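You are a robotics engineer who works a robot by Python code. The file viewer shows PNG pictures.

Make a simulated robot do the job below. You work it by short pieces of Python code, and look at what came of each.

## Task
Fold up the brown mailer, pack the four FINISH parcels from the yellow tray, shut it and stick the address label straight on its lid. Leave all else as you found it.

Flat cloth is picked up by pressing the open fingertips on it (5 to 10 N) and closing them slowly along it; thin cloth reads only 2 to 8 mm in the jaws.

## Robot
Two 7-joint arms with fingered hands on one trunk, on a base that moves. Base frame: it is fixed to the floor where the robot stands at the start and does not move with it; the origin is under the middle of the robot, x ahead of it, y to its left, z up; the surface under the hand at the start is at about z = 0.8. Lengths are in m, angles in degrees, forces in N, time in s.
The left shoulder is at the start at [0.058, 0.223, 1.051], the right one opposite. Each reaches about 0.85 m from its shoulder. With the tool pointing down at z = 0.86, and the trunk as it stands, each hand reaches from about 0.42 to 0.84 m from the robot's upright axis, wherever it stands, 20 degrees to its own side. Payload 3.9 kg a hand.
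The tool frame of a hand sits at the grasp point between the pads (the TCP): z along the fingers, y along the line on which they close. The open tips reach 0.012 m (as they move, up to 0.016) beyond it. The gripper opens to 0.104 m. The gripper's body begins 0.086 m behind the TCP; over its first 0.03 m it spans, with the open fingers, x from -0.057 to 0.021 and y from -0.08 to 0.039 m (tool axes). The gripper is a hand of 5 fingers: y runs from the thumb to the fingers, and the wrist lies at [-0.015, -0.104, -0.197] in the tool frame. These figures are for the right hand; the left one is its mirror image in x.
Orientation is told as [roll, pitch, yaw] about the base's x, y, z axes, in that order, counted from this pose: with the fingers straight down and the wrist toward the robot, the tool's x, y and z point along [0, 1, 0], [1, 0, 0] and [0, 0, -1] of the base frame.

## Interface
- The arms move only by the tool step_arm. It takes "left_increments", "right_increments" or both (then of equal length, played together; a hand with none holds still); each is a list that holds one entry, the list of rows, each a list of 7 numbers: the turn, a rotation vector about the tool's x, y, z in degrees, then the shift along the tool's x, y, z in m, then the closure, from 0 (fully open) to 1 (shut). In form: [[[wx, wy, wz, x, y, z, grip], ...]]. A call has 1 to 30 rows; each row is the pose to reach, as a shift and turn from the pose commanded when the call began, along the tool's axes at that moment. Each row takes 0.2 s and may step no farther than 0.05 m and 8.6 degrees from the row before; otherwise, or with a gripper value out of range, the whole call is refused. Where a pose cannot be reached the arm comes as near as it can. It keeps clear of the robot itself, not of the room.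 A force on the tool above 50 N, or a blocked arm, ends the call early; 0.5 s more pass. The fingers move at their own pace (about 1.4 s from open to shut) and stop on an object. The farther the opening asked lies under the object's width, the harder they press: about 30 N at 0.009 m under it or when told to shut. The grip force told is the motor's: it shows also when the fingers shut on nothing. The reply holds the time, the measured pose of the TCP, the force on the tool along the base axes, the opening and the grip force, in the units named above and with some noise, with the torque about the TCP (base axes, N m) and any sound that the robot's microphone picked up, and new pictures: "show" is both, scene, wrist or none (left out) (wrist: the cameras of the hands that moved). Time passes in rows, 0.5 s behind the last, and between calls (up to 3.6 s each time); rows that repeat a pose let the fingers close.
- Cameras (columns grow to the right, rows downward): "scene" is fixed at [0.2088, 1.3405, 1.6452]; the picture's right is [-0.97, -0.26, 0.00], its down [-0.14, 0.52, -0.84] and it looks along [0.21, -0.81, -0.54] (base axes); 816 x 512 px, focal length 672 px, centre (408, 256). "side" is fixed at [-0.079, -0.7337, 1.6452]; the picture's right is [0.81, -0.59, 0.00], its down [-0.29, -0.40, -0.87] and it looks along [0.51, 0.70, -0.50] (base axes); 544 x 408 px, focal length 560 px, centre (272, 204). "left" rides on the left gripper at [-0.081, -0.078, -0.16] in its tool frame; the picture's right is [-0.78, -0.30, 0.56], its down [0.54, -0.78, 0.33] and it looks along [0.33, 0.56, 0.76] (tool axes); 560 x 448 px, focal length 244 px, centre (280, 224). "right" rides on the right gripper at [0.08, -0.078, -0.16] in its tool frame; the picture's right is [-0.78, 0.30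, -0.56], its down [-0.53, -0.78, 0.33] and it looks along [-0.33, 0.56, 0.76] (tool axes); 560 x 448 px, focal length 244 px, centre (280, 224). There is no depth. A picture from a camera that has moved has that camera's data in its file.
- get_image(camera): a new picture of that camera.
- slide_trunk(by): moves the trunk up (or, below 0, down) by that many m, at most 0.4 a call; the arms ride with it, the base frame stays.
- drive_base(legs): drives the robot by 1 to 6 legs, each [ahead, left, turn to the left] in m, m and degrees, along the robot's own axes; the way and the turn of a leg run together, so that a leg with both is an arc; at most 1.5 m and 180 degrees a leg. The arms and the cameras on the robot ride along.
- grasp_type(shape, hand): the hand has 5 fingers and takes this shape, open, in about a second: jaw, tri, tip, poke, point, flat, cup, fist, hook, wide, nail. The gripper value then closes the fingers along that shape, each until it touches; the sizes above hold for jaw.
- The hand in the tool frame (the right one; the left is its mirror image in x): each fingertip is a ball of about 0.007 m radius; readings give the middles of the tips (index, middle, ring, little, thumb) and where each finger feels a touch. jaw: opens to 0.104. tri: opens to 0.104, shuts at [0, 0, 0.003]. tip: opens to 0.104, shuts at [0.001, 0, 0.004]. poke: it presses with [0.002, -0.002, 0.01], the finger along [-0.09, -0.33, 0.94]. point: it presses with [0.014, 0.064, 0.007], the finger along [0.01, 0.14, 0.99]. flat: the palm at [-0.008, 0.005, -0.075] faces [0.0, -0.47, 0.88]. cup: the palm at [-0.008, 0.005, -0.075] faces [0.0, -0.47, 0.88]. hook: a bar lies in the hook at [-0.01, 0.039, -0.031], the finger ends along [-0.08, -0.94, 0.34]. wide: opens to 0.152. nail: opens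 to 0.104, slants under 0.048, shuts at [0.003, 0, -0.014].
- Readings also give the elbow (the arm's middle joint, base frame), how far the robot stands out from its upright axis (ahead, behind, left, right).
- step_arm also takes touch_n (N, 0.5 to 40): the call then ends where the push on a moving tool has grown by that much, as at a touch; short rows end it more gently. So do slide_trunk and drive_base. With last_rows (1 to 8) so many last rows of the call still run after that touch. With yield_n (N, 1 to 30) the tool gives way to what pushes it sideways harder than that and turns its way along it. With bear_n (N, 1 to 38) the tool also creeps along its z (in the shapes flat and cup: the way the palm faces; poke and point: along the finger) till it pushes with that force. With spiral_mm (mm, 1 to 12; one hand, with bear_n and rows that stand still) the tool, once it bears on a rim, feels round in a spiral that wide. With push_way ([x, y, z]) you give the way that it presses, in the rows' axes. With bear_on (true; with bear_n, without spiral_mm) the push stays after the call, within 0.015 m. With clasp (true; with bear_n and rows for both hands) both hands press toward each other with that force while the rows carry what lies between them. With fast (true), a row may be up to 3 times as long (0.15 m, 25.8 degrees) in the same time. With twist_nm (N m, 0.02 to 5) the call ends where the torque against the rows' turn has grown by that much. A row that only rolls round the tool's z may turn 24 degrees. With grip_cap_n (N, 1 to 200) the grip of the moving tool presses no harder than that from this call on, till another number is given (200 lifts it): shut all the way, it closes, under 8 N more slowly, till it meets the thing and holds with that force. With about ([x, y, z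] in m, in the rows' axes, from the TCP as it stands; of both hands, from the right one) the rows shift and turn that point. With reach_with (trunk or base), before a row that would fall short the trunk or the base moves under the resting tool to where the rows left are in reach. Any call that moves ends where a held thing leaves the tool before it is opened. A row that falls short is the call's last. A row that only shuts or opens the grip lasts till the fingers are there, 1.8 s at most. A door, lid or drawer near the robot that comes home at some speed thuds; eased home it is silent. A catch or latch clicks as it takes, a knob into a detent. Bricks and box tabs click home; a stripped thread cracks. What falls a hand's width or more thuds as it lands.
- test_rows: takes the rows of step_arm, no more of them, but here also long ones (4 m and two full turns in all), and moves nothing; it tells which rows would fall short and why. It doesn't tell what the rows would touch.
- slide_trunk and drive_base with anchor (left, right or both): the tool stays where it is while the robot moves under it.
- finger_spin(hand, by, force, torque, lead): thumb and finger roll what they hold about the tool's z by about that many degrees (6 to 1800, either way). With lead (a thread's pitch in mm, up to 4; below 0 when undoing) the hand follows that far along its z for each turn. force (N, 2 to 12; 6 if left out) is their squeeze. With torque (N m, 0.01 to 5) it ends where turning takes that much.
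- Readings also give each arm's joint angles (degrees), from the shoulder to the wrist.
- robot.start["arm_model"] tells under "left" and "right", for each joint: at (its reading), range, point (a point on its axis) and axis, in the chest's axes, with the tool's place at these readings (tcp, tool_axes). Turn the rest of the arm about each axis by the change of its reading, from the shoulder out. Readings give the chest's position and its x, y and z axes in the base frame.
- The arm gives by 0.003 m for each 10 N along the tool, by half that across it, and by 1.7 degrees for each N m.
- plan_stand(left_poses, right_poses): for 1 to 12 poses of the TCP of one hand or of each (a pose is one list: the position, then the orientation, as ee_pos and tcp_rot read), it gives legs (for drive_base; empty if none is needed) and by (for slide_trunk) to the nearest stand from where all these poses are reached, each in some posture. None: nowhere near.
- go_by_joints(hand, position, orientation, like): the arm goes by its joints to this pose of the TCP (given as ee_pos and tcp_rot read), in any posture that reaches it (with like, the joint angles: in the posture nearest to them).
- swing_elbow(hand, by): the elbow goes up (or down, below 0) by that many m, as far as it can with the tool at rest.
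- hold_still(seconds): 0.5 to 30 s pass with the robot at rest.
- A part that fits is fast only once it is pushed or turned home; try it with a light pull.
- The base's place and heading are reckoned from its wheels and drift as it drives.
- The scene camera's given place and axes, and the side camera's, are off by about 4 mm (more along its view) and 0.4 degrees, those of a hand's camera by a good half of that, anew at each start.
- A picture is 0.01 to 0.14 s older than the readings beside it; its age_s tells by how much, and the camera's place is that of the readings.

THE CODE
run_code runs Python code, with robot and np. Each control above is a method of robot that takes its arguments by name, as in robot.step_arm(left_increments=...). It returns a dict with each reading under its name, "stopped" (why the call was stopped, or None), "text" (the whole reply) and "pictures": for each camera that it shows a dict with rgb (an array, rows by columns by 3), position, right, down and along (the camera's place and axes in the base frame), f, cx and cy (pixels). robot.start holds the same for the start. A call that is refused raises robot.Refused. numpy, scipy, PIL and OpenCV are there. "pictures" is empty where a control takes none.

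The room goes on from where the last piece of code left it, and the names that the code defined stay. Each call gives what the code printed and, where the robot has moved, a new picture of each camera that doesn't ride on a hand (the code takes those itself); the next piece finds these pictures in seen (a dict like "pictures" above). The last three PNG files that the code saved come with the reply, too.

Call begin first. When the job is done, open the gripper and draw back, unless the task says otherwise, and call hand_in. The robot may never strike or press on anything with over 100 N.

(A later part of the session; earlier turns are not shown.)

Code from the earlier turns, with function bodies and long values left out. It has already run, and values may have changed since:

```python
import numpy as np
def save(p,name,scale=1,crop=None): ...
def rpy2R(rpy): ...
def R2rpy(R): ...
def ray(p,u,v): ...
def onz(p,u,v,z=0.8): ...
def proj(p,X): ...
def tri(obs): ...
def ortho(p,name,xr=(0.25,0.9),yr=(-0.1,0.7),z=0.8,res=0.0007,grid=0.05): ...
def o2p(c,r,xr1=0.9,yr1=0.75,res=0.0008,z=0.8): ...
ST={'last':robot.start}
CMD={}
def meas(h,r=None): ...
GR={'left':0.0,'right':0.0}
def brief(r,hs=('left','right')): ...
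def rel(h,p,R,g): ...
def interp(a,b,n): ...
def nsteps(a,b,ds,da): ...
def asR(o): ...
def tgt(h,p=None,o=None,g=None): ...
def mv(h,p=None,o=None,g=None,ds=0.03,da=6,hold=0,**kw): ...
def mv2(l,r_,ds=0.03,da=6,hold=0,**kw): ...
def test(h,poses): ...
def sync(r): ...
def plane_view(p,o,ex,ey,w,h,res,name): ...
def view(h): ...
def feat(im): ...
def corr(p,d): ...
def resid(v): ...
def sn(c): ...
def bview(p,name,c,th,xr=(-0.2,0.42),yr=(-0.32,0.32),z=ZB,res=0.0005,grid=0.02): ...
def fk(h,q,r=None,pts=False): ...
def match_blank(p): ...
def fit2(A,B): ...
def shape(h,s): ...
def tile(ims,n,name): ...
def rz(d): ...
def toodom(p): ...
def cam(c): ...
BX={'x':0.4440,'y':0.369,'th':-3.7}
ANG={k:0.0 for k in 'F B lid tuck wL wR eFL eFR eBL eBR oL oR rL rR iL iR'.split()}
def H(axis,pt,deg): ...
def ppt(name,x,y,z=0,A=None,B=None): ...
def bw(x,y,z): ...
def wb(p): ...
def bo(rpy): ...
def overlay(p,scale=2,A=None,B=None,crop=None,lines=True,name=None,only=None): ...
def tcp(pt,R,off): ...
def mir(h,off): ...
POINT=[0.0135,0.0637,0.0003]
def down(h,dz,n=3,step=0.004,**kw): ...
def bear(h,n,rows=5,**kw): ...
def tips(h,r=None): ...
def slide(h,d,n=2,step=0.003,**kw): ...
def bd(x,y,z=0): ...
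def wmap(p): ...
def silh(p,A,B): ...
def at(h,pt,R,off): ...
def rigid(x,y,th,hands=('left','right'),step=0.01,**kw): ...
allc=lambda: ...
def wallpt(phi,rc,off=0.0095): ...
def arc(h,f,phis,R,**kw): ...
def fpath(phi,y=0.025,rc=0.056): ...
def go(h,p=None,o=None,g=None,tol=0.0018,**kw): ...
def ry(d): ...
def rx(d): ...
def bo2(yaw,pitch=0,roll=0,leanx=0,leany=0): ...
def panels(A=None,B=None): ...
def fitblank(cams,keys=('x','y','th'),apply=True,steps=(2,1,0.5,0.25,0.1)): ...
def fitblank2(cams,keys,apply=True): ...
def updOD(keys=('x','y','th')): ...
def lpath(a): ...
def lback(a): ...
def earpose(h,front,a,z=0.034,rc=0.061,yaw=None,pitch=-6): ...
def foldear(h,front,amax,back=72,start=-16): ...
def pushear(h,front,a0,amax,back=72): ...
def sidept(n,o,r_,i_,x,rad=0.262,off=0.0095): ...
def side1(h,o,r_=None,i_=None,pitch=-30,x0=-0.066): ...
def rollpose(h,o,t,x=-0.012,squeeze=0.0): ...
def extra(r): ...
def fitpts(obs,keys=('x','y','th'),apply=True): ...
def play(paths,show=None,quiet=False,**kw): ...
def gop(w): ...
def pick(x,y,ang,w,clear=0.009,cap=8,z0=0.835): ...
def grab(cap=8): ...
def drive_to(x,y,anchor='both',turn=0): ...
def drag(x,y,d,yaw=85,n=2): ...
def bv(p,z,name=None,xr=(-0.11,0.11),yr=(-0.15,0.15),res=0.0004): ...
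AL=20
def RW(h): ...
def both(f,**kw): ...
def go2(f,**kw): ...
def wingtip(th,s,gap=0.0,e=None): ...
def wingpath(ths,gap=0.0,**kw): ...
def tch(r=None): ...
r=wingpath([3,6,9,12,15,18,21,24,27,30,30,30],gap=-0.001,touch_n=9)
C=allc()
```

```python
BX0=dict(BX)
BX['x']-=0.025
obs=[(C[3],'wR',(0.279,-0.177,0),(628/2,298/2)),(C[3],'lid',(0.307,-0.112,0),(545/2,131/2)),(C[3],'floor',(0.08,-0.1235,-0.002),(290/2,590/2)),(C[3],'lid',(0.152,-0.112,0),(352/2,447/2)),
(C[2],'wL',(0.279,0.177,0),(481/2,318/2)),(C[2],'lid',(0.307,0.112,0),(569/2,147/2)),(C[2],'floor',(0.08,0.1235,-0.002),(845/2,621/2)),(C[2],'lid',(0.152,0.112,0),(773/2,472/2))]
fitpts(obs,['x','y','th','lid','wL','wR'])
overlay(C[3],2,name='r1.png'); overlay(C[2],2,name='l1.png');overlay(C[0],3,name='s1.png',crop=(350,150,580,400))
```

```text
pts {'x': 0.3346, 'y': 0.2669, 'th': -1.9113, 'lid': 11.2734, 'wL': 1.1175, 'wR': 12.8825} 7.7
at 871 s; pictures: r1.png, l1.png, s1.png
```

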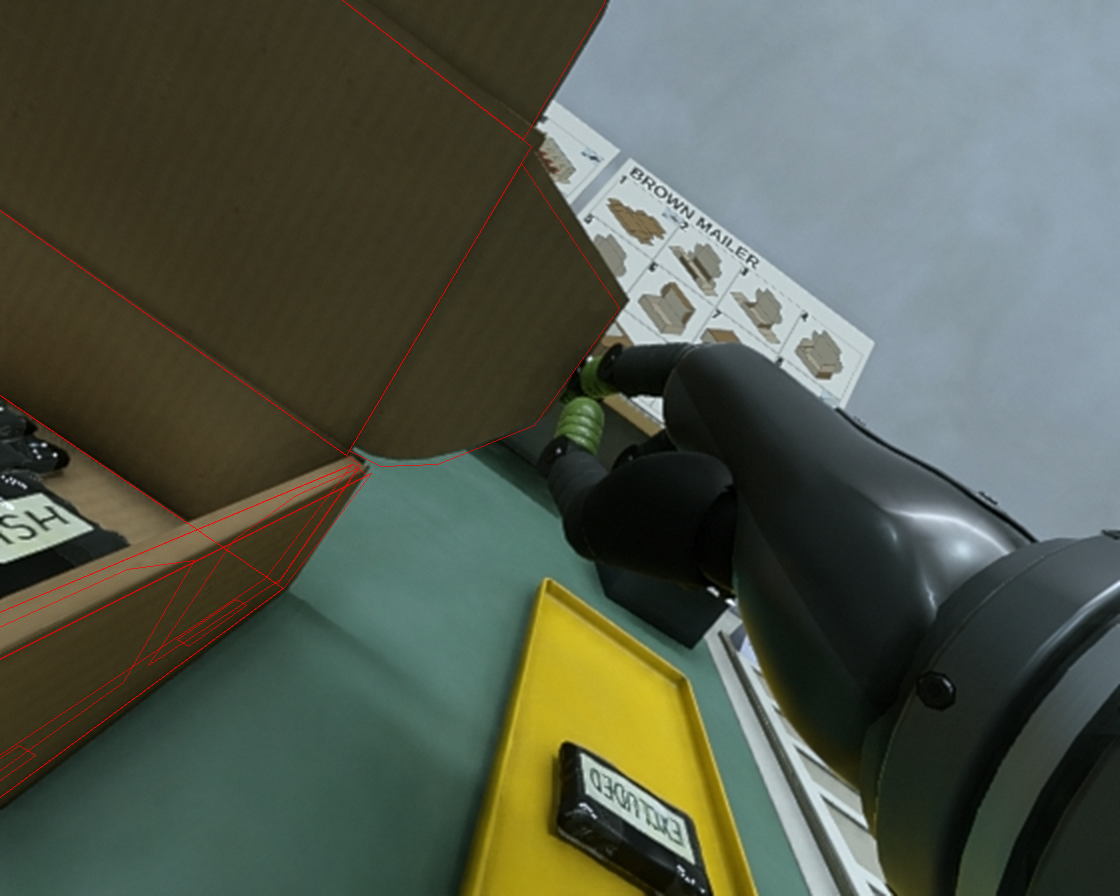

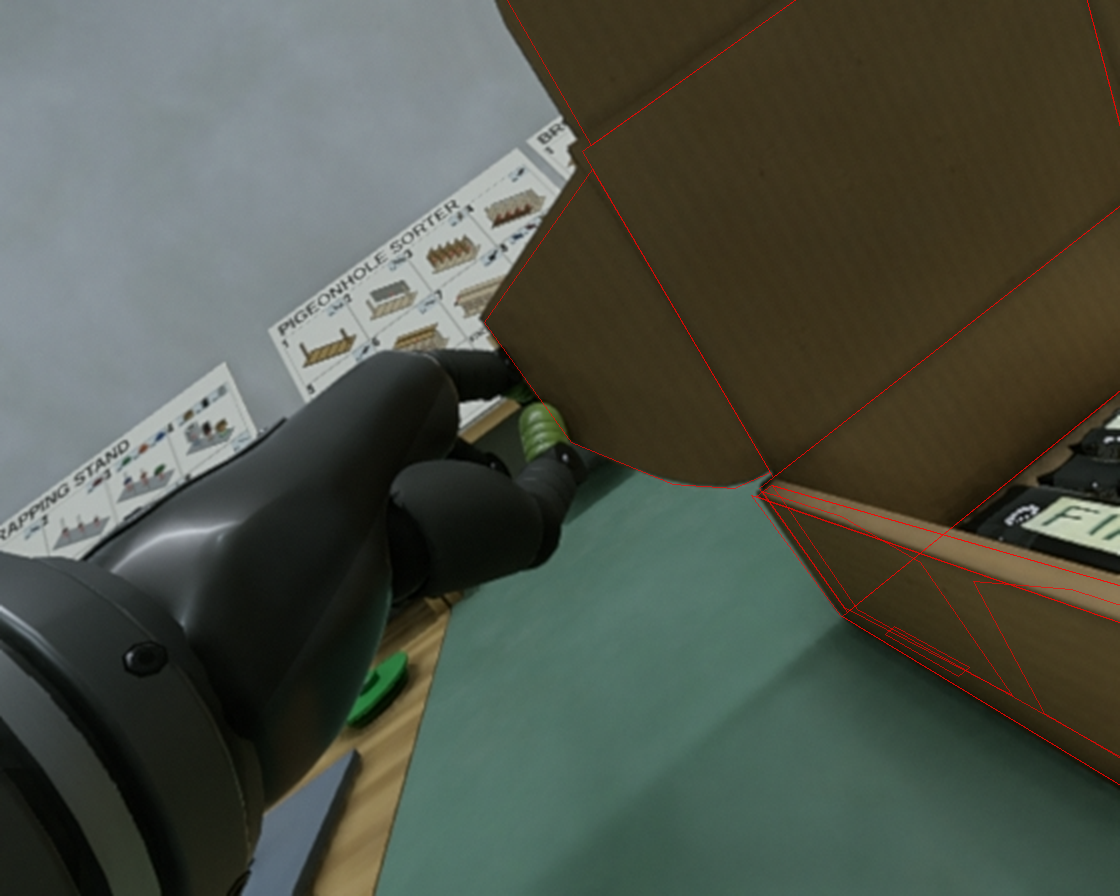

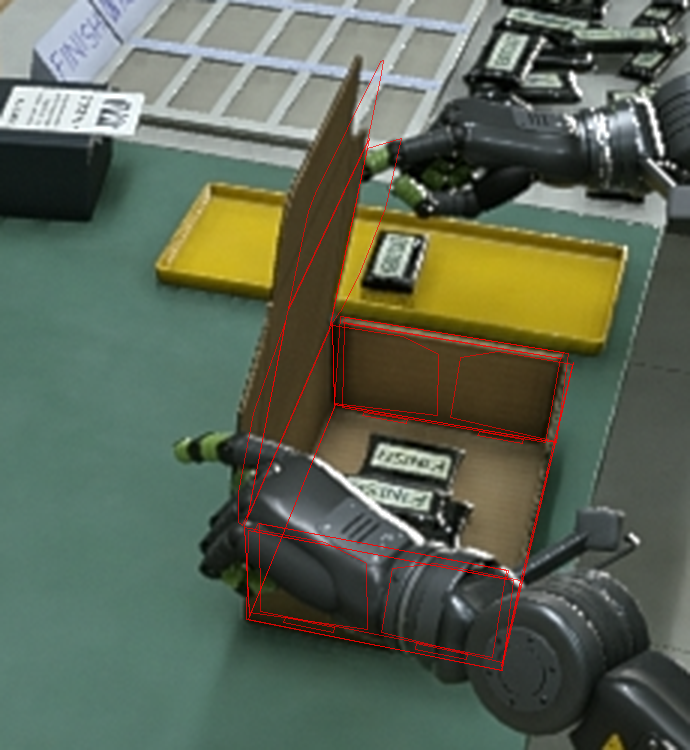

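```python
for h,s in(('left',1),('right',-1)): CMD[h]=meas(h)
mv2((CMD['left'][0]+bd(0,0.03,0),None,None),(CMD['right'][0]+bd(0,-0.03,0),None,None),ds=0.005,hold=1)
ANG.update(wL=0,wR=0,lid=7.3)
go2(lambda h,s:(bw(-0.06,0.22*s,0.17),bo2(-50*s,0)))
C=allc()
fitblank2([C[2],C[3]],['x','y','th','lid'])
overlay(C[3],2,name='r1.png'); overlay(C[2],2,name='l1.png')
```

```text
t=873.3 stop=None
 l p=[0.4094, 0.4909, 0.9168] rpy=[-0.8, -45.1, -24.4] F=[0.3, -0.1, 0.1] T=[0.03, 0.0, 0.0] op=0.0961 gf=0.1
 r p=[0.3747, 0.0359, 0.9148] rpy=[0.7, -44.9, 14.0] F=[-0.4, -0.2, 0.4] T=[-0.03, 0.0, -0.02] op=0.0001 gf=0.0
t=876.4 stop=None
 l p=[0.2824, 0.4885, 0.9702] rpy=[0.0, -0.1, -51.8] F=[-0.2, 0.7, 0.3] T=[0.01, 0.01, -0.02] op=0.0961 gf=0.1
 r p=[0.2663, 0.0489, 0.9701] rpy=[-0.4, 0.0, 48.5] F=[0.3, -0.6, 0.4] T=[-0.01, 0.03, -0.05] op=0.0001 gf=0.0
fit {'x': 0.3266, 'y': 0.2619, 'th': -1.1613, 'lid': 7.3}
fit2 {'x': 0.3266, 'y': 0.262, 'th': -1.1681, 'lid': 7.3262}
at 876 s; pictures: scene, side, r1.png, l1.png
```

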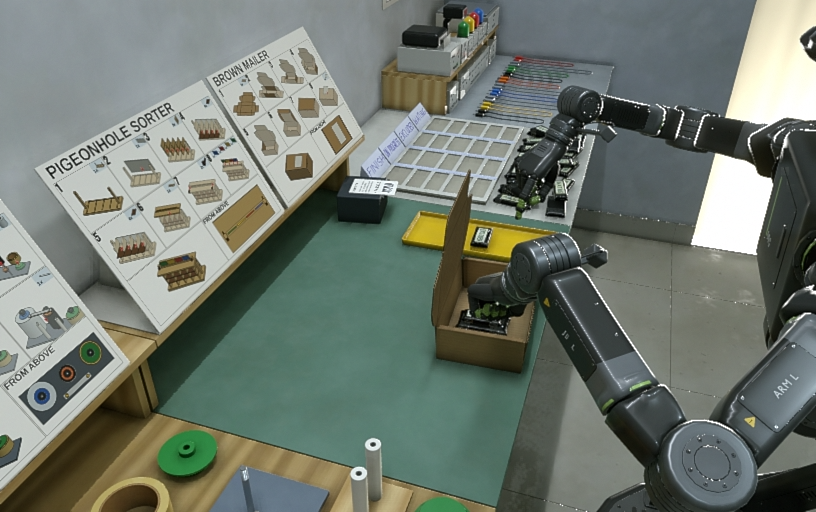

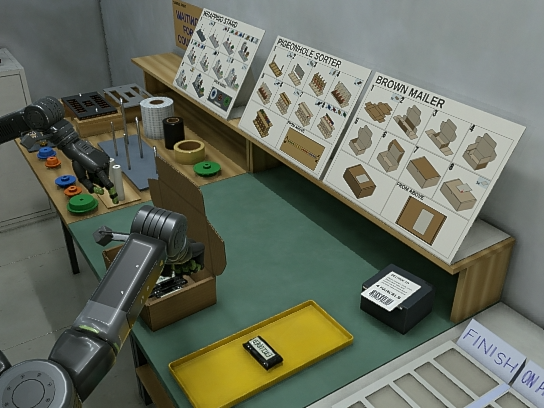

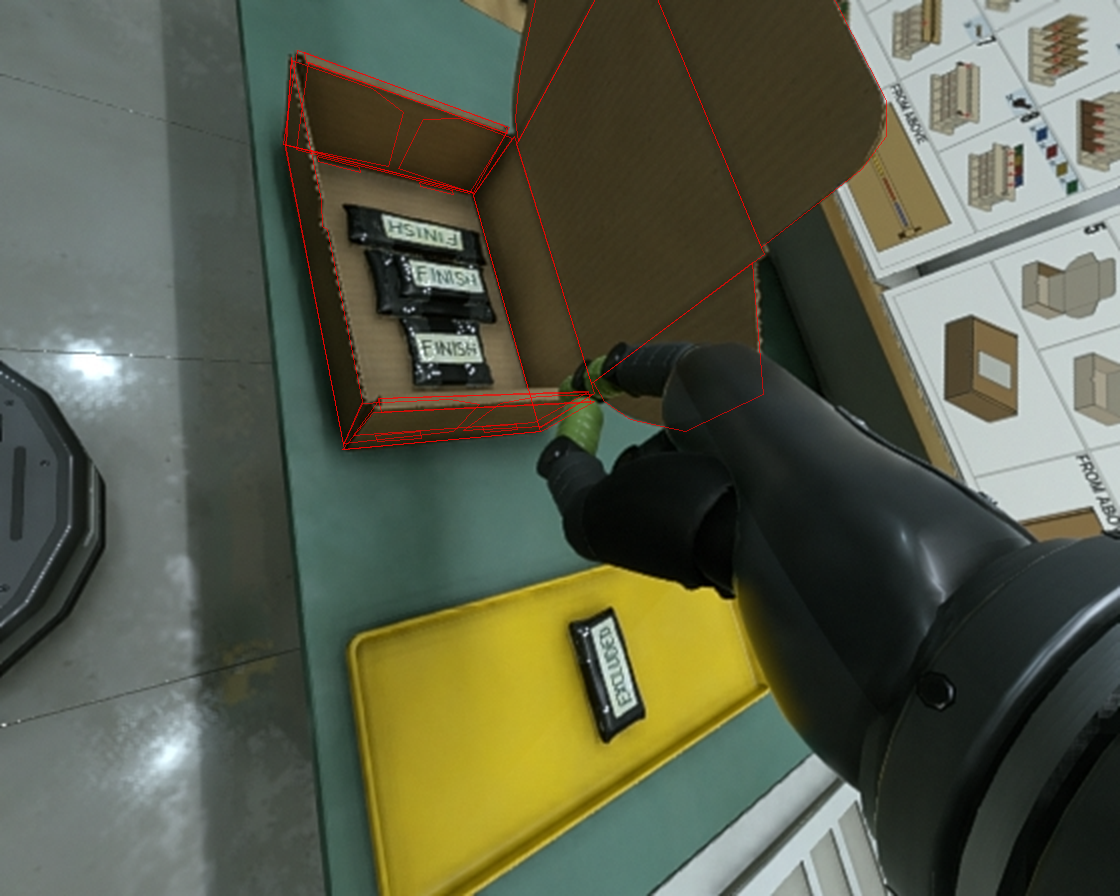

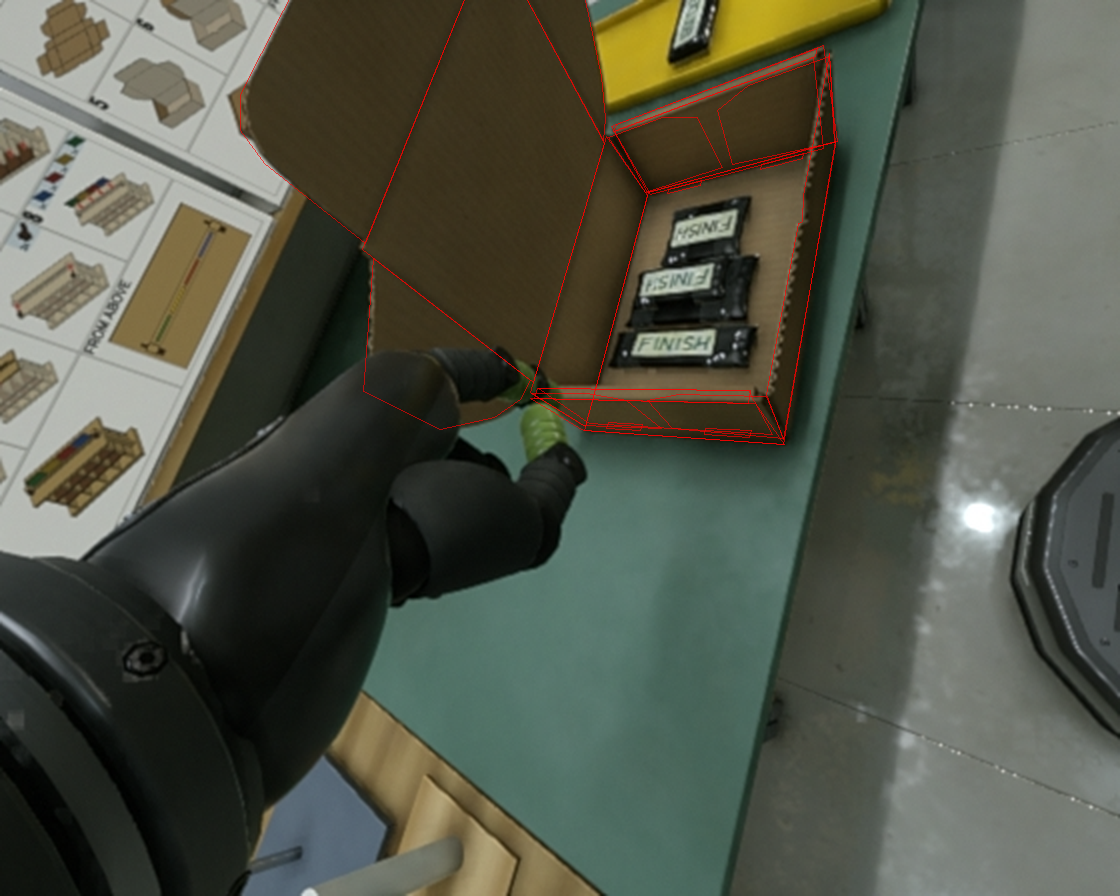

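```python
a=bv(C[3],0.077,xr=(-0.11,0.11),yr=(-0.15,0.15));b=bv(C[2],0.077)
tile([a,b],2,'o.png')
print(wb(ppt('rL',0,0.197,0)),wb(ppt('rL',0,0.205,0)),wb(ppt('rR',0,-0.197,0)),wb(ppt('rR',0,-0.205,0)))
```

```text
[4.25855548e-18 1.26065113e-01 7.59552258e-02] [-3.70050430e-17  1.18066331e-01  7.60948450e-02] [-4.90331321e-17 -1.27346693e-01  7.58992708e-02] [-2.52569981e-17 -1.19357657e-01  7.63179585e-02]
at 876 s; pictures: tmp.png, o.png
```

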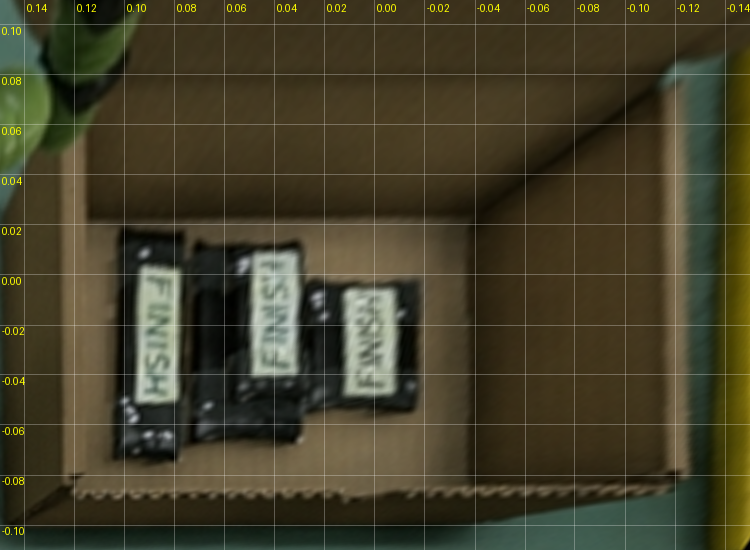

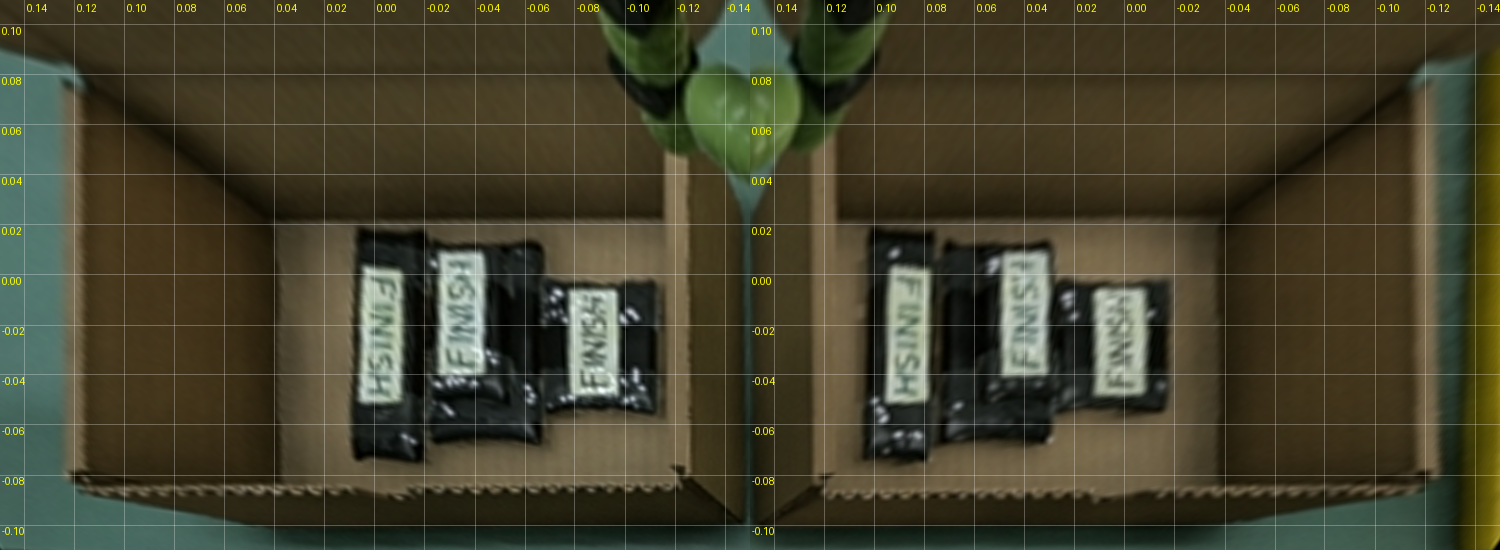

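```python
def RP(h,al,pitch=-25): return bo2(-al*(1 if h=='left' else -1),pitch)
def fgo(h,pt,R,off=None,**kw): return go(h,at(h,pt,R,POINT if off is None else off),R,**kw)
R=RP('left',85)
print(test('left',[(at('left',(0.03,0.205,0.16),R,POINT),R),(at('left',(0.105,0.205,0.15),R,POINT),R),(at('left',(0.1,0.16,0.135),R,POINT),R),(at('left',(0.035,0.08,0.15),RP('left',70),POINT),RP('left',70))]))
Rh=bo2(30,0)
print(test('right',[(at('right',(-0.04,0.12,0.12),Rh,POINT),Rh),(at('right',(-0.04,0.12,0.08),Rh,POINT),Rh)]))
```

```text
every row is in reach
left fingertips at the last pose, as now bent (base frame): [[0.363, 0.341, 0.949], [0.357, 0.432, 0.971], [0.37, 0.441, 0.975], [0.381, 0.447, 0.978], [0.346, 0.378, 0.96]]
every row is in reach
right fingertips at the last pose, as now bent (base frame): [[0.288, 0.382, 0.88], [0.238, 0.327, 0.937], [0.243, 0.313, 0.943], [0.248, 0.302, 0.947], [0.258, 0.37, 0.907]]
at 876 s; pictures: scene, side
```

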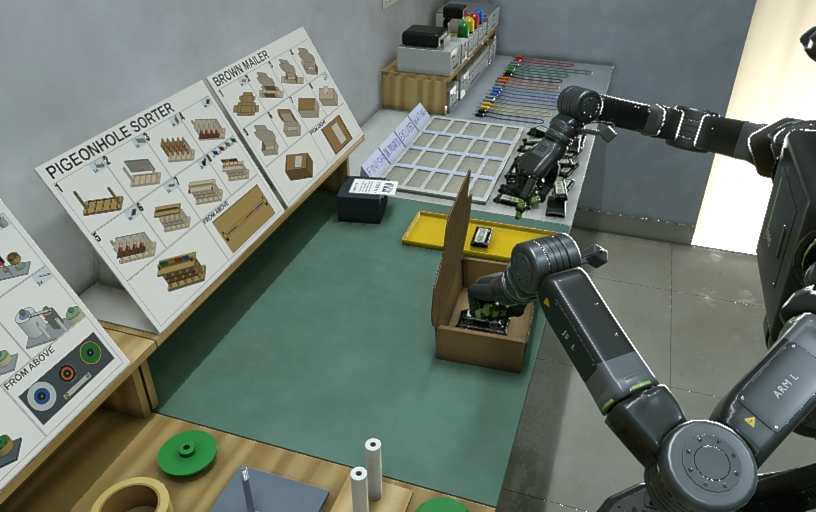

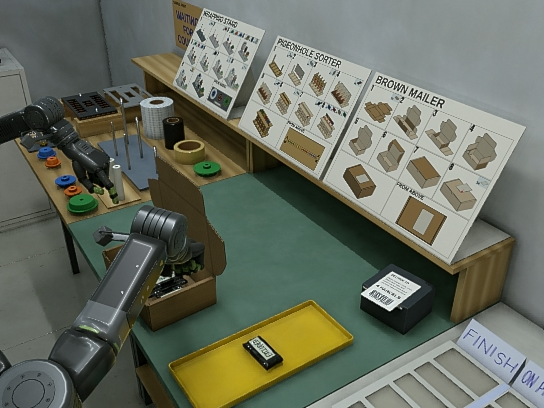

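```python
R=RP('left',85)
fgo('left',(0.03,0.205,0.165),R,quiet=True)
fgo('left',(0.105,0.205,0.15),R,quiet=True)
fgo('left',(0.105,0.162,0.135),R)
fgo('right',(-0.04,0.0,0.15),Rh,quiet=True)
fgo('right',(-0.04,0.1203,0.11),Rh,quiet=True)
fgo('right',(-0.04,0.1203,0.095),Rh)
print(tips('right'),tips('left'))
r=down('right',0.016,n=3,step=0.002);tch()
C=allc()
overlay(C[3],2,name='r1.png'); overlay(C[2],2,name='l1.png')
```

```text
t=882.4 stop=None
 l p=[0.4441, 0.4796, 0.9089] rpy=[-0.1, -24.9, -86.2] F=[-0.2, 0.0, 0.3] T=[-0.01, 0.0, 0.01] op=0.0961 gf=0.0
t=888.1 stop=None
 r p=[0.2397, 0.3395, 0.8941] rpy=[-0.1, -0.1, 28.8] F=[-0.4, -0.2, 0.6] T=[0.02, 0.02, -0.01] op=0.0001 gf=0.1
[[-0.04101232  0.11969963  0.093585  ]
 [-0.08956759  0.0637695   0.15180523]
 [-0.08399142  0.0488735   0.15762808]
 [-0.07919671  0.0389464   0.16054587]
 [-0.07162603  0.10683463  0.12052034]] [[0.10459866 0.16309824 0.13315195]
 [0.12126464 0.25197394 0.155958  ]
 [0.13534991 0.25862715 0.15882157]
 [0.14749699 0.2610003  0.16259868]
 [0.09704179 0.20324362 0.14471967]]
t=890.6 stop=stopped in row 8 (right hand): the force on the tool changed by as much as was asked; the commanded pose now lies on the row's line, as far along as the tool got
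 r p=[0.2397, 0.3398, 0.8811] rpy=[0.0, -0.6, 28.8] F=[-0.7, 1.0, 1.7] T=[0.1, -0.09, 0.04] op=0.0001 gf=0.1
 right_touch: [[0.0131, 0.0632, 0.0051], None, None, None, None]
right [[-0.0402, 0.1189, 0.0767], None, None, None, None]
at 891 s; pictures: scene, side, r1.png, l1.png
```

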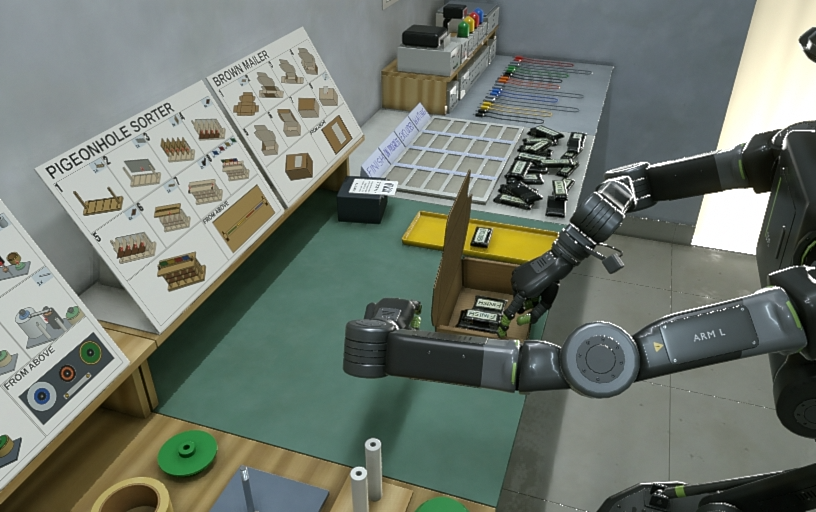

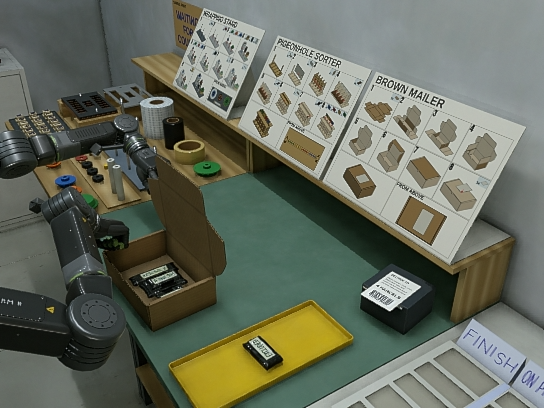

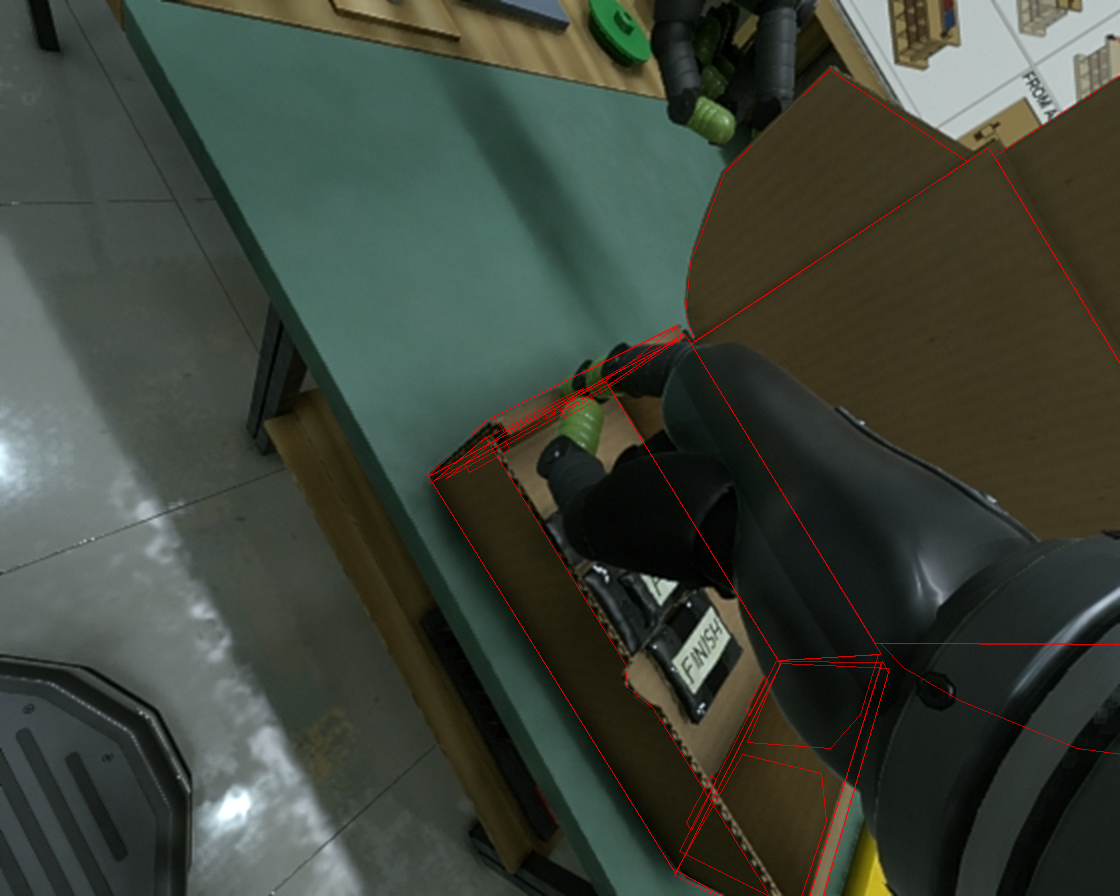

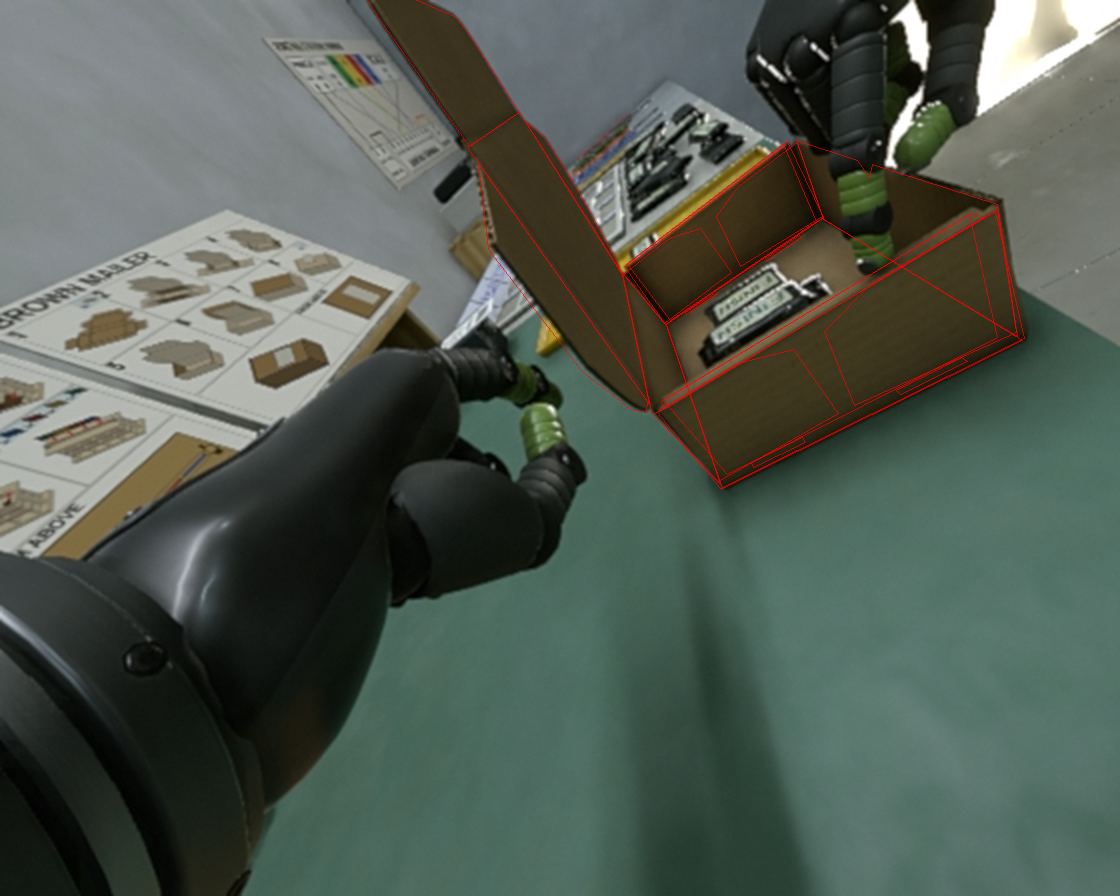

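```python
def wpt(th,s,sl=0.05,z=0.138,cx=0.081):
    t=np.radians(th);q=np.array([cx,0.112])+sl*np.array([-np.sin(t),np.cos(t)])+0.0087*np.array([np.cos(t),np.sin(t)])
    return (q[0],s*q[1],z)
def wal(th): return float(np.interp(th,[0,60,130],[85,75,70]))
def wmove(h,ths,sl=0.05,z=0.138,cx=0.081,**kw):
    s=1 if h=='left' else -1
    f=lambda v,t: v(t) if callable(v) else v
    P=[(at(h,wpt(t,s,f(sl,t),f(z,t),f(cx,t)),RP(h,wal(t)),POINT),RP(h,wal(t)),GR[h]) for t in ths]
    return play({h:P},**kw)
r=bear('right',14);tch()
r=wmove('left',[-10,-5,0,4,8,12,16,20,24,28,32,36,40,45,50,50,50],touch_n=8);tch()
C=allc()
overlay(C[3],2,A={'wL':45},name='r1.png'); overlay(C[2],2,A={'wL':45},name='l1.png')
```

```text
t=892.0 stop=None
 r p=[0.2393, 0.342, 0.8786] rpy=[0.5, -2.0, 29.0] F=[-0.9, -1.8, 13.2] T=[0.58, -0.67, -0.02] op=0.0001 gf=0.1
 right_touch: [[0.0124, 0.0672, 0.0046], None, None, None, None]
right [[-0.037, 0.1228, 0.0765], None, None, None, None]
t=896.0 stop=None
 l p=[0.3792, 0.4707, 0.91] rpy=[-0.3, -25.2, -77.6] F=[4.2, 2.1, -0.9] T=[-0.04, 0.09, 0.22] op=0.0961 gf=0.1
 left_touch: [[-0.0177, 0.0658, 0.0046], None, None, None, None]
 right_touch: [[0.0119, 0.0659, 0.0052], None, None, None, None]
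left [[0.0455, 0.1458, 0.1339], None, None, None, None]
right [[-0.0362, 0.1221, 0.0764], None, None, None, None]
at 896 s; pictures: scene, side, r1.png, l1.png
```

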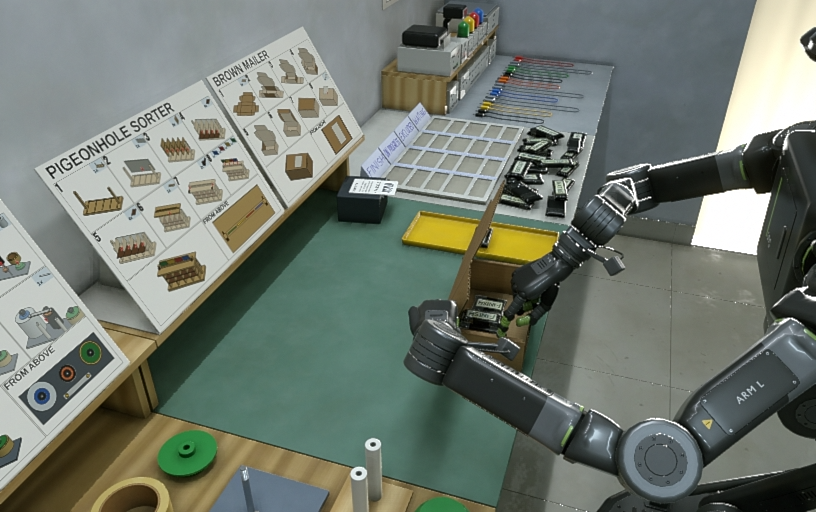

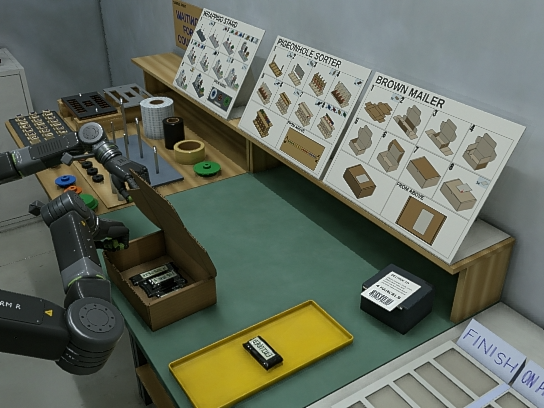

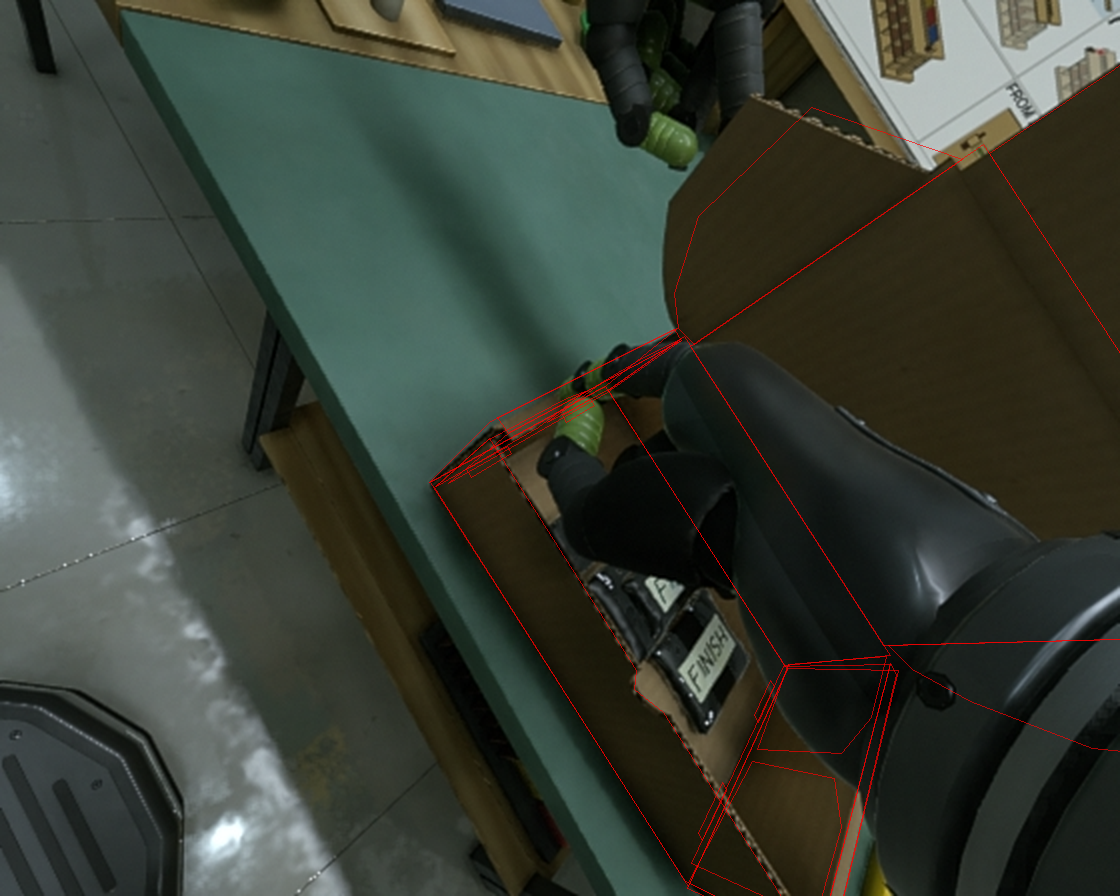

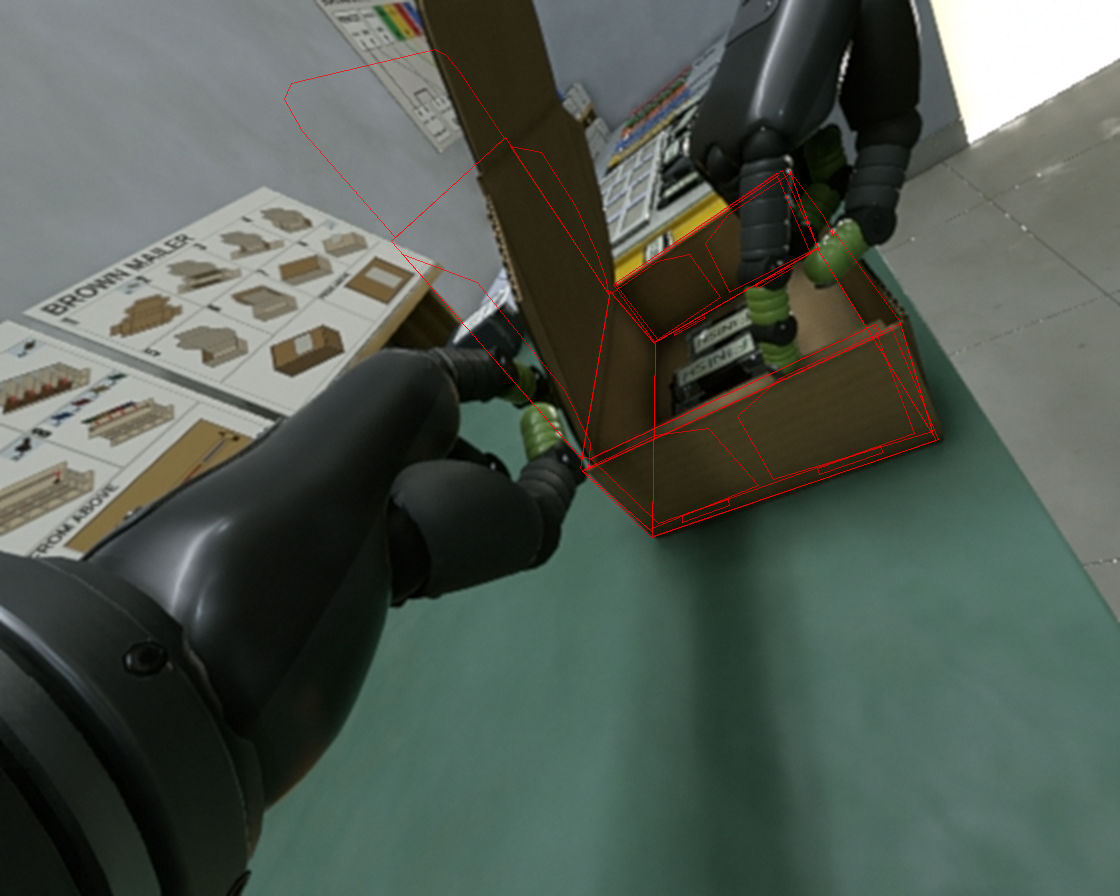

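```python
obs=[(C[3],'wL',(0.279,0.177,0),(755/2,96/2)),(C[3],'lid',(0.307,0.112,0),(958/2,168/2)),(C[3],'wL',(0.222,0.177,0),(668/2,203/2)),(C[2],'lid',(0.307,0.112,0),(479/2,175/2))]
ANG['wL']=20;ANG['lid']=25
fitpts(obs,['lid','wL'])
overlay(C[3],2,name='r1.png'); overlay(C[2],2,name='l1.png')
r=robot.hold_still(seconds=1.5);ST['last']=r;brief(r);tch()
```

```text
pts {'lid': 24.6092, 'wL': 17.5074} 9.5
t=897.5 stop=None
 l p=[0.3789, 0.4707, 0.9103] rpy=[-0.2, -25.3, -77.5] F=[2.9, 1.8, -0.6] T=[-0.1, 0.08, 0.16] op=0.0000 gf=0.1
 r p=[0.2409, 0.3424, 0.8787] rpy=[0.5, -2.3, 28.8] F=[-0.4, -0.6, 14.9] T=[0.59, -0.74, 0.01] op=0.0959 gf=0.1
 left_touch: [[-0.0195, 0.0673, 0.0034], None, None, None, None]
 right_touch: [[0.0112, 0.0663, 0.0053], None, None, None, None]
left [[0.0438, 0.1446, 0.136], None, None, None, None]
right [[-0.0354, 0.1216, 0.0762], None, None, None, None]
at 898 s; pictures: scene, side, r1.png, l1.png
```

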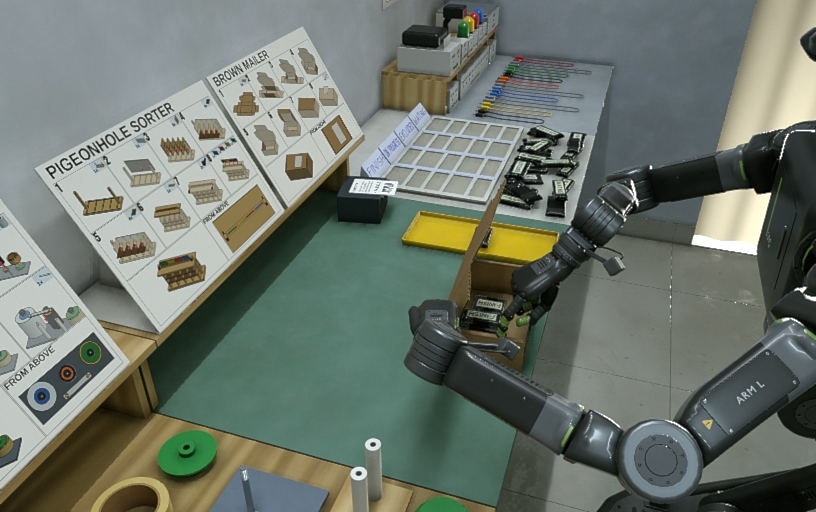

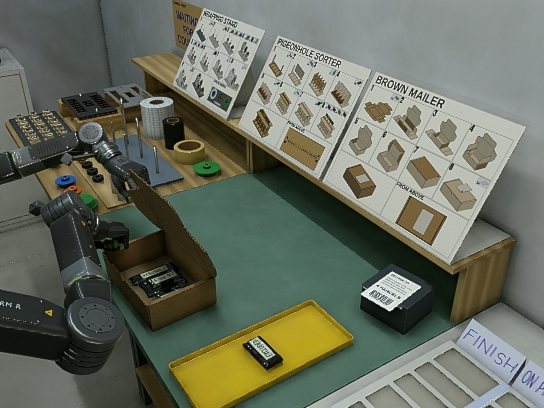

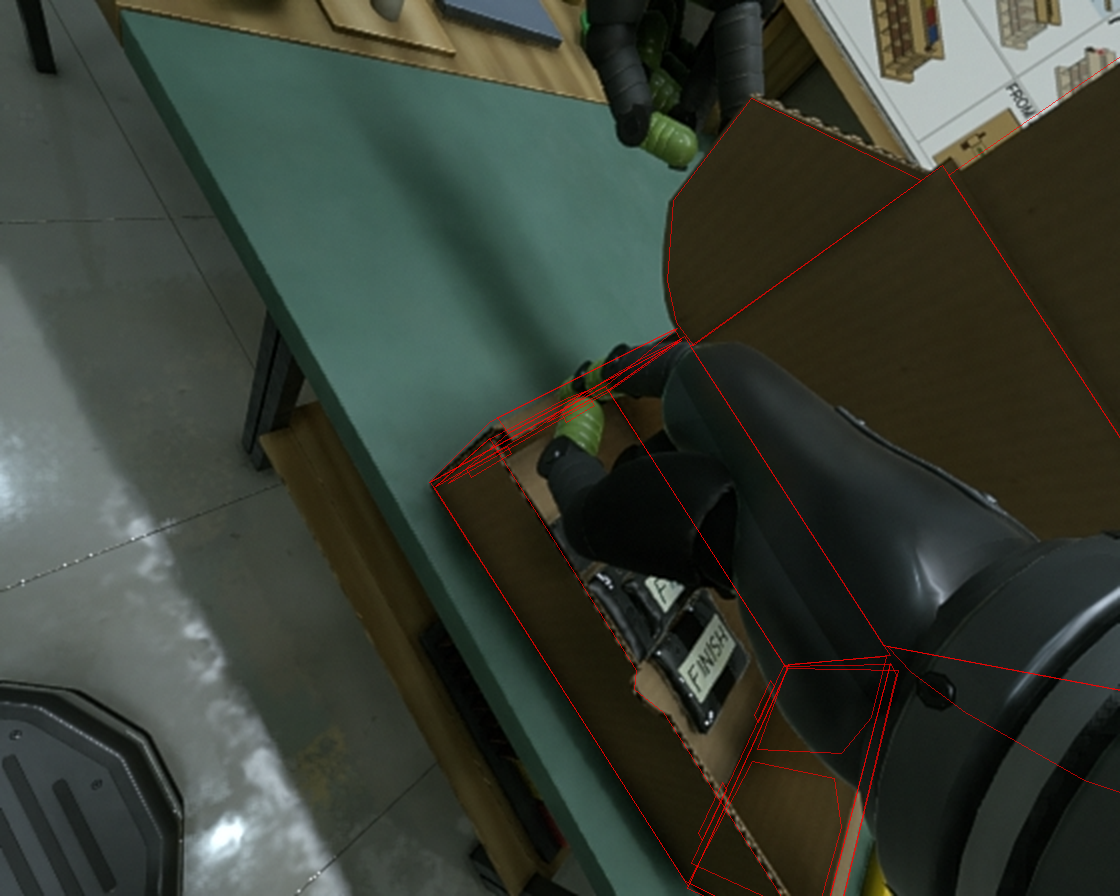

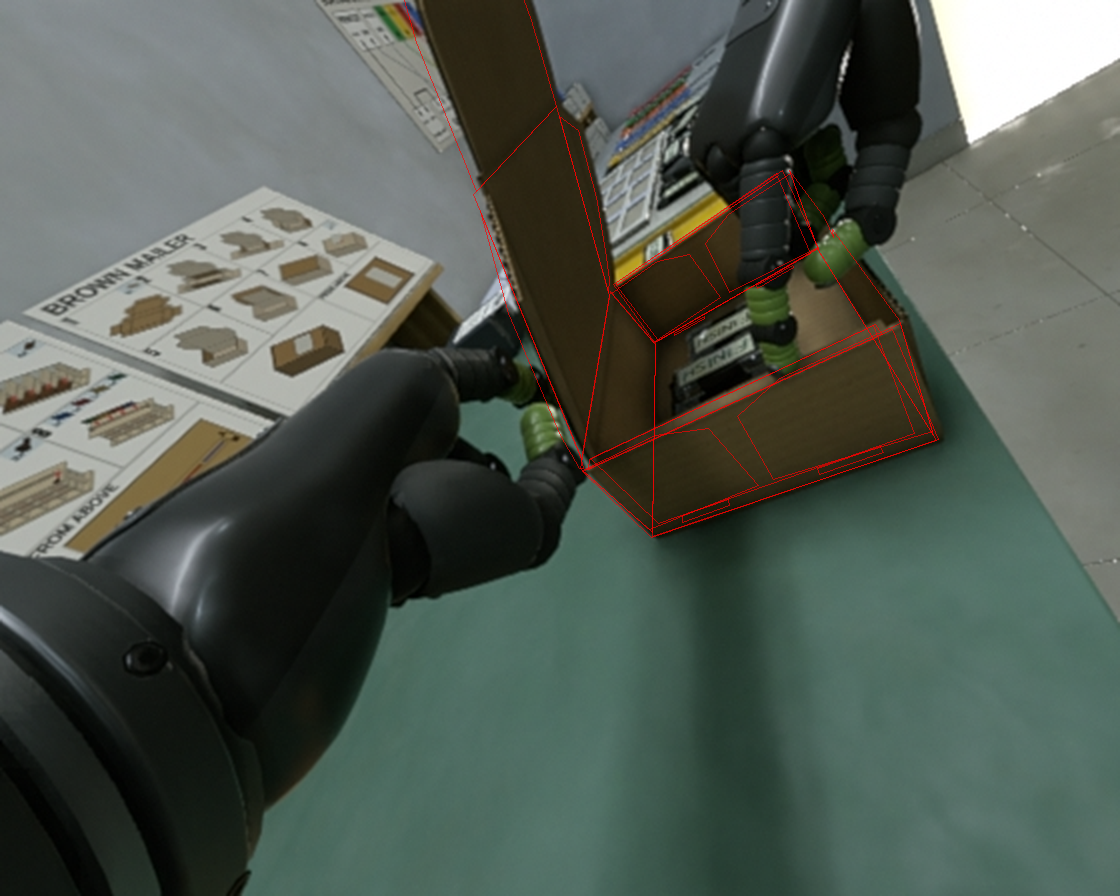

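```python
CX=lambda t: float(np.interp(t,[30,60,90,130],[0.062,0.069,0.076,0.086]))
SL=lambda t: float(np.interp(t,[30,50,90,130],[0.039,0.05,0.05,0.05]))
print(np.round(wpt(32,1,SL(32),0.137,CX(32)),4),tips('left')[0])
r=wmove('left',[33,37,41,45,50,55,60,65,70,75,80,85,85,85],sl=SL,z=0.137,cx=CX,touch_n=6);tch()
C=allc()
overlay(C[3],2,A={'wL':85,'lid':11},name='r1.png'); overlay(C[2],2,A={'wL':85,'lid':11},name='l1.png')
```

```text
[0.0486 0.1506 0.137 ] [0.04860484 0.15014738 0.13777898]
t=900.3 stop=stopped in row 12 (left hand): the force on the tool changed by as much as was asked; the commanded pose now lies on the row's line, as far along as the tool got
 l p=[0.3557, 0.4565, 0.9121] rpy=[-0.4, -25.3, -73.4] F=[3.5, 1.2, 0.9] T=[-0.02, 0.11, 0.23] op=0.0000 gf=0.1
 left_touch: [[-0.0215, 0.0684, 0.0019], None, None, None, None]
 right_touch: [[0.0109, 0.0638, 0.0062], None, None, None, None]
left [[0.0237, 0.1289, 0.1397], None, None, None, None]
right [[-0.0358, 0.1175, 0.0757], None, None, None, None]
at 900 s; pictures: scene, side, r1.png, l1.png
```

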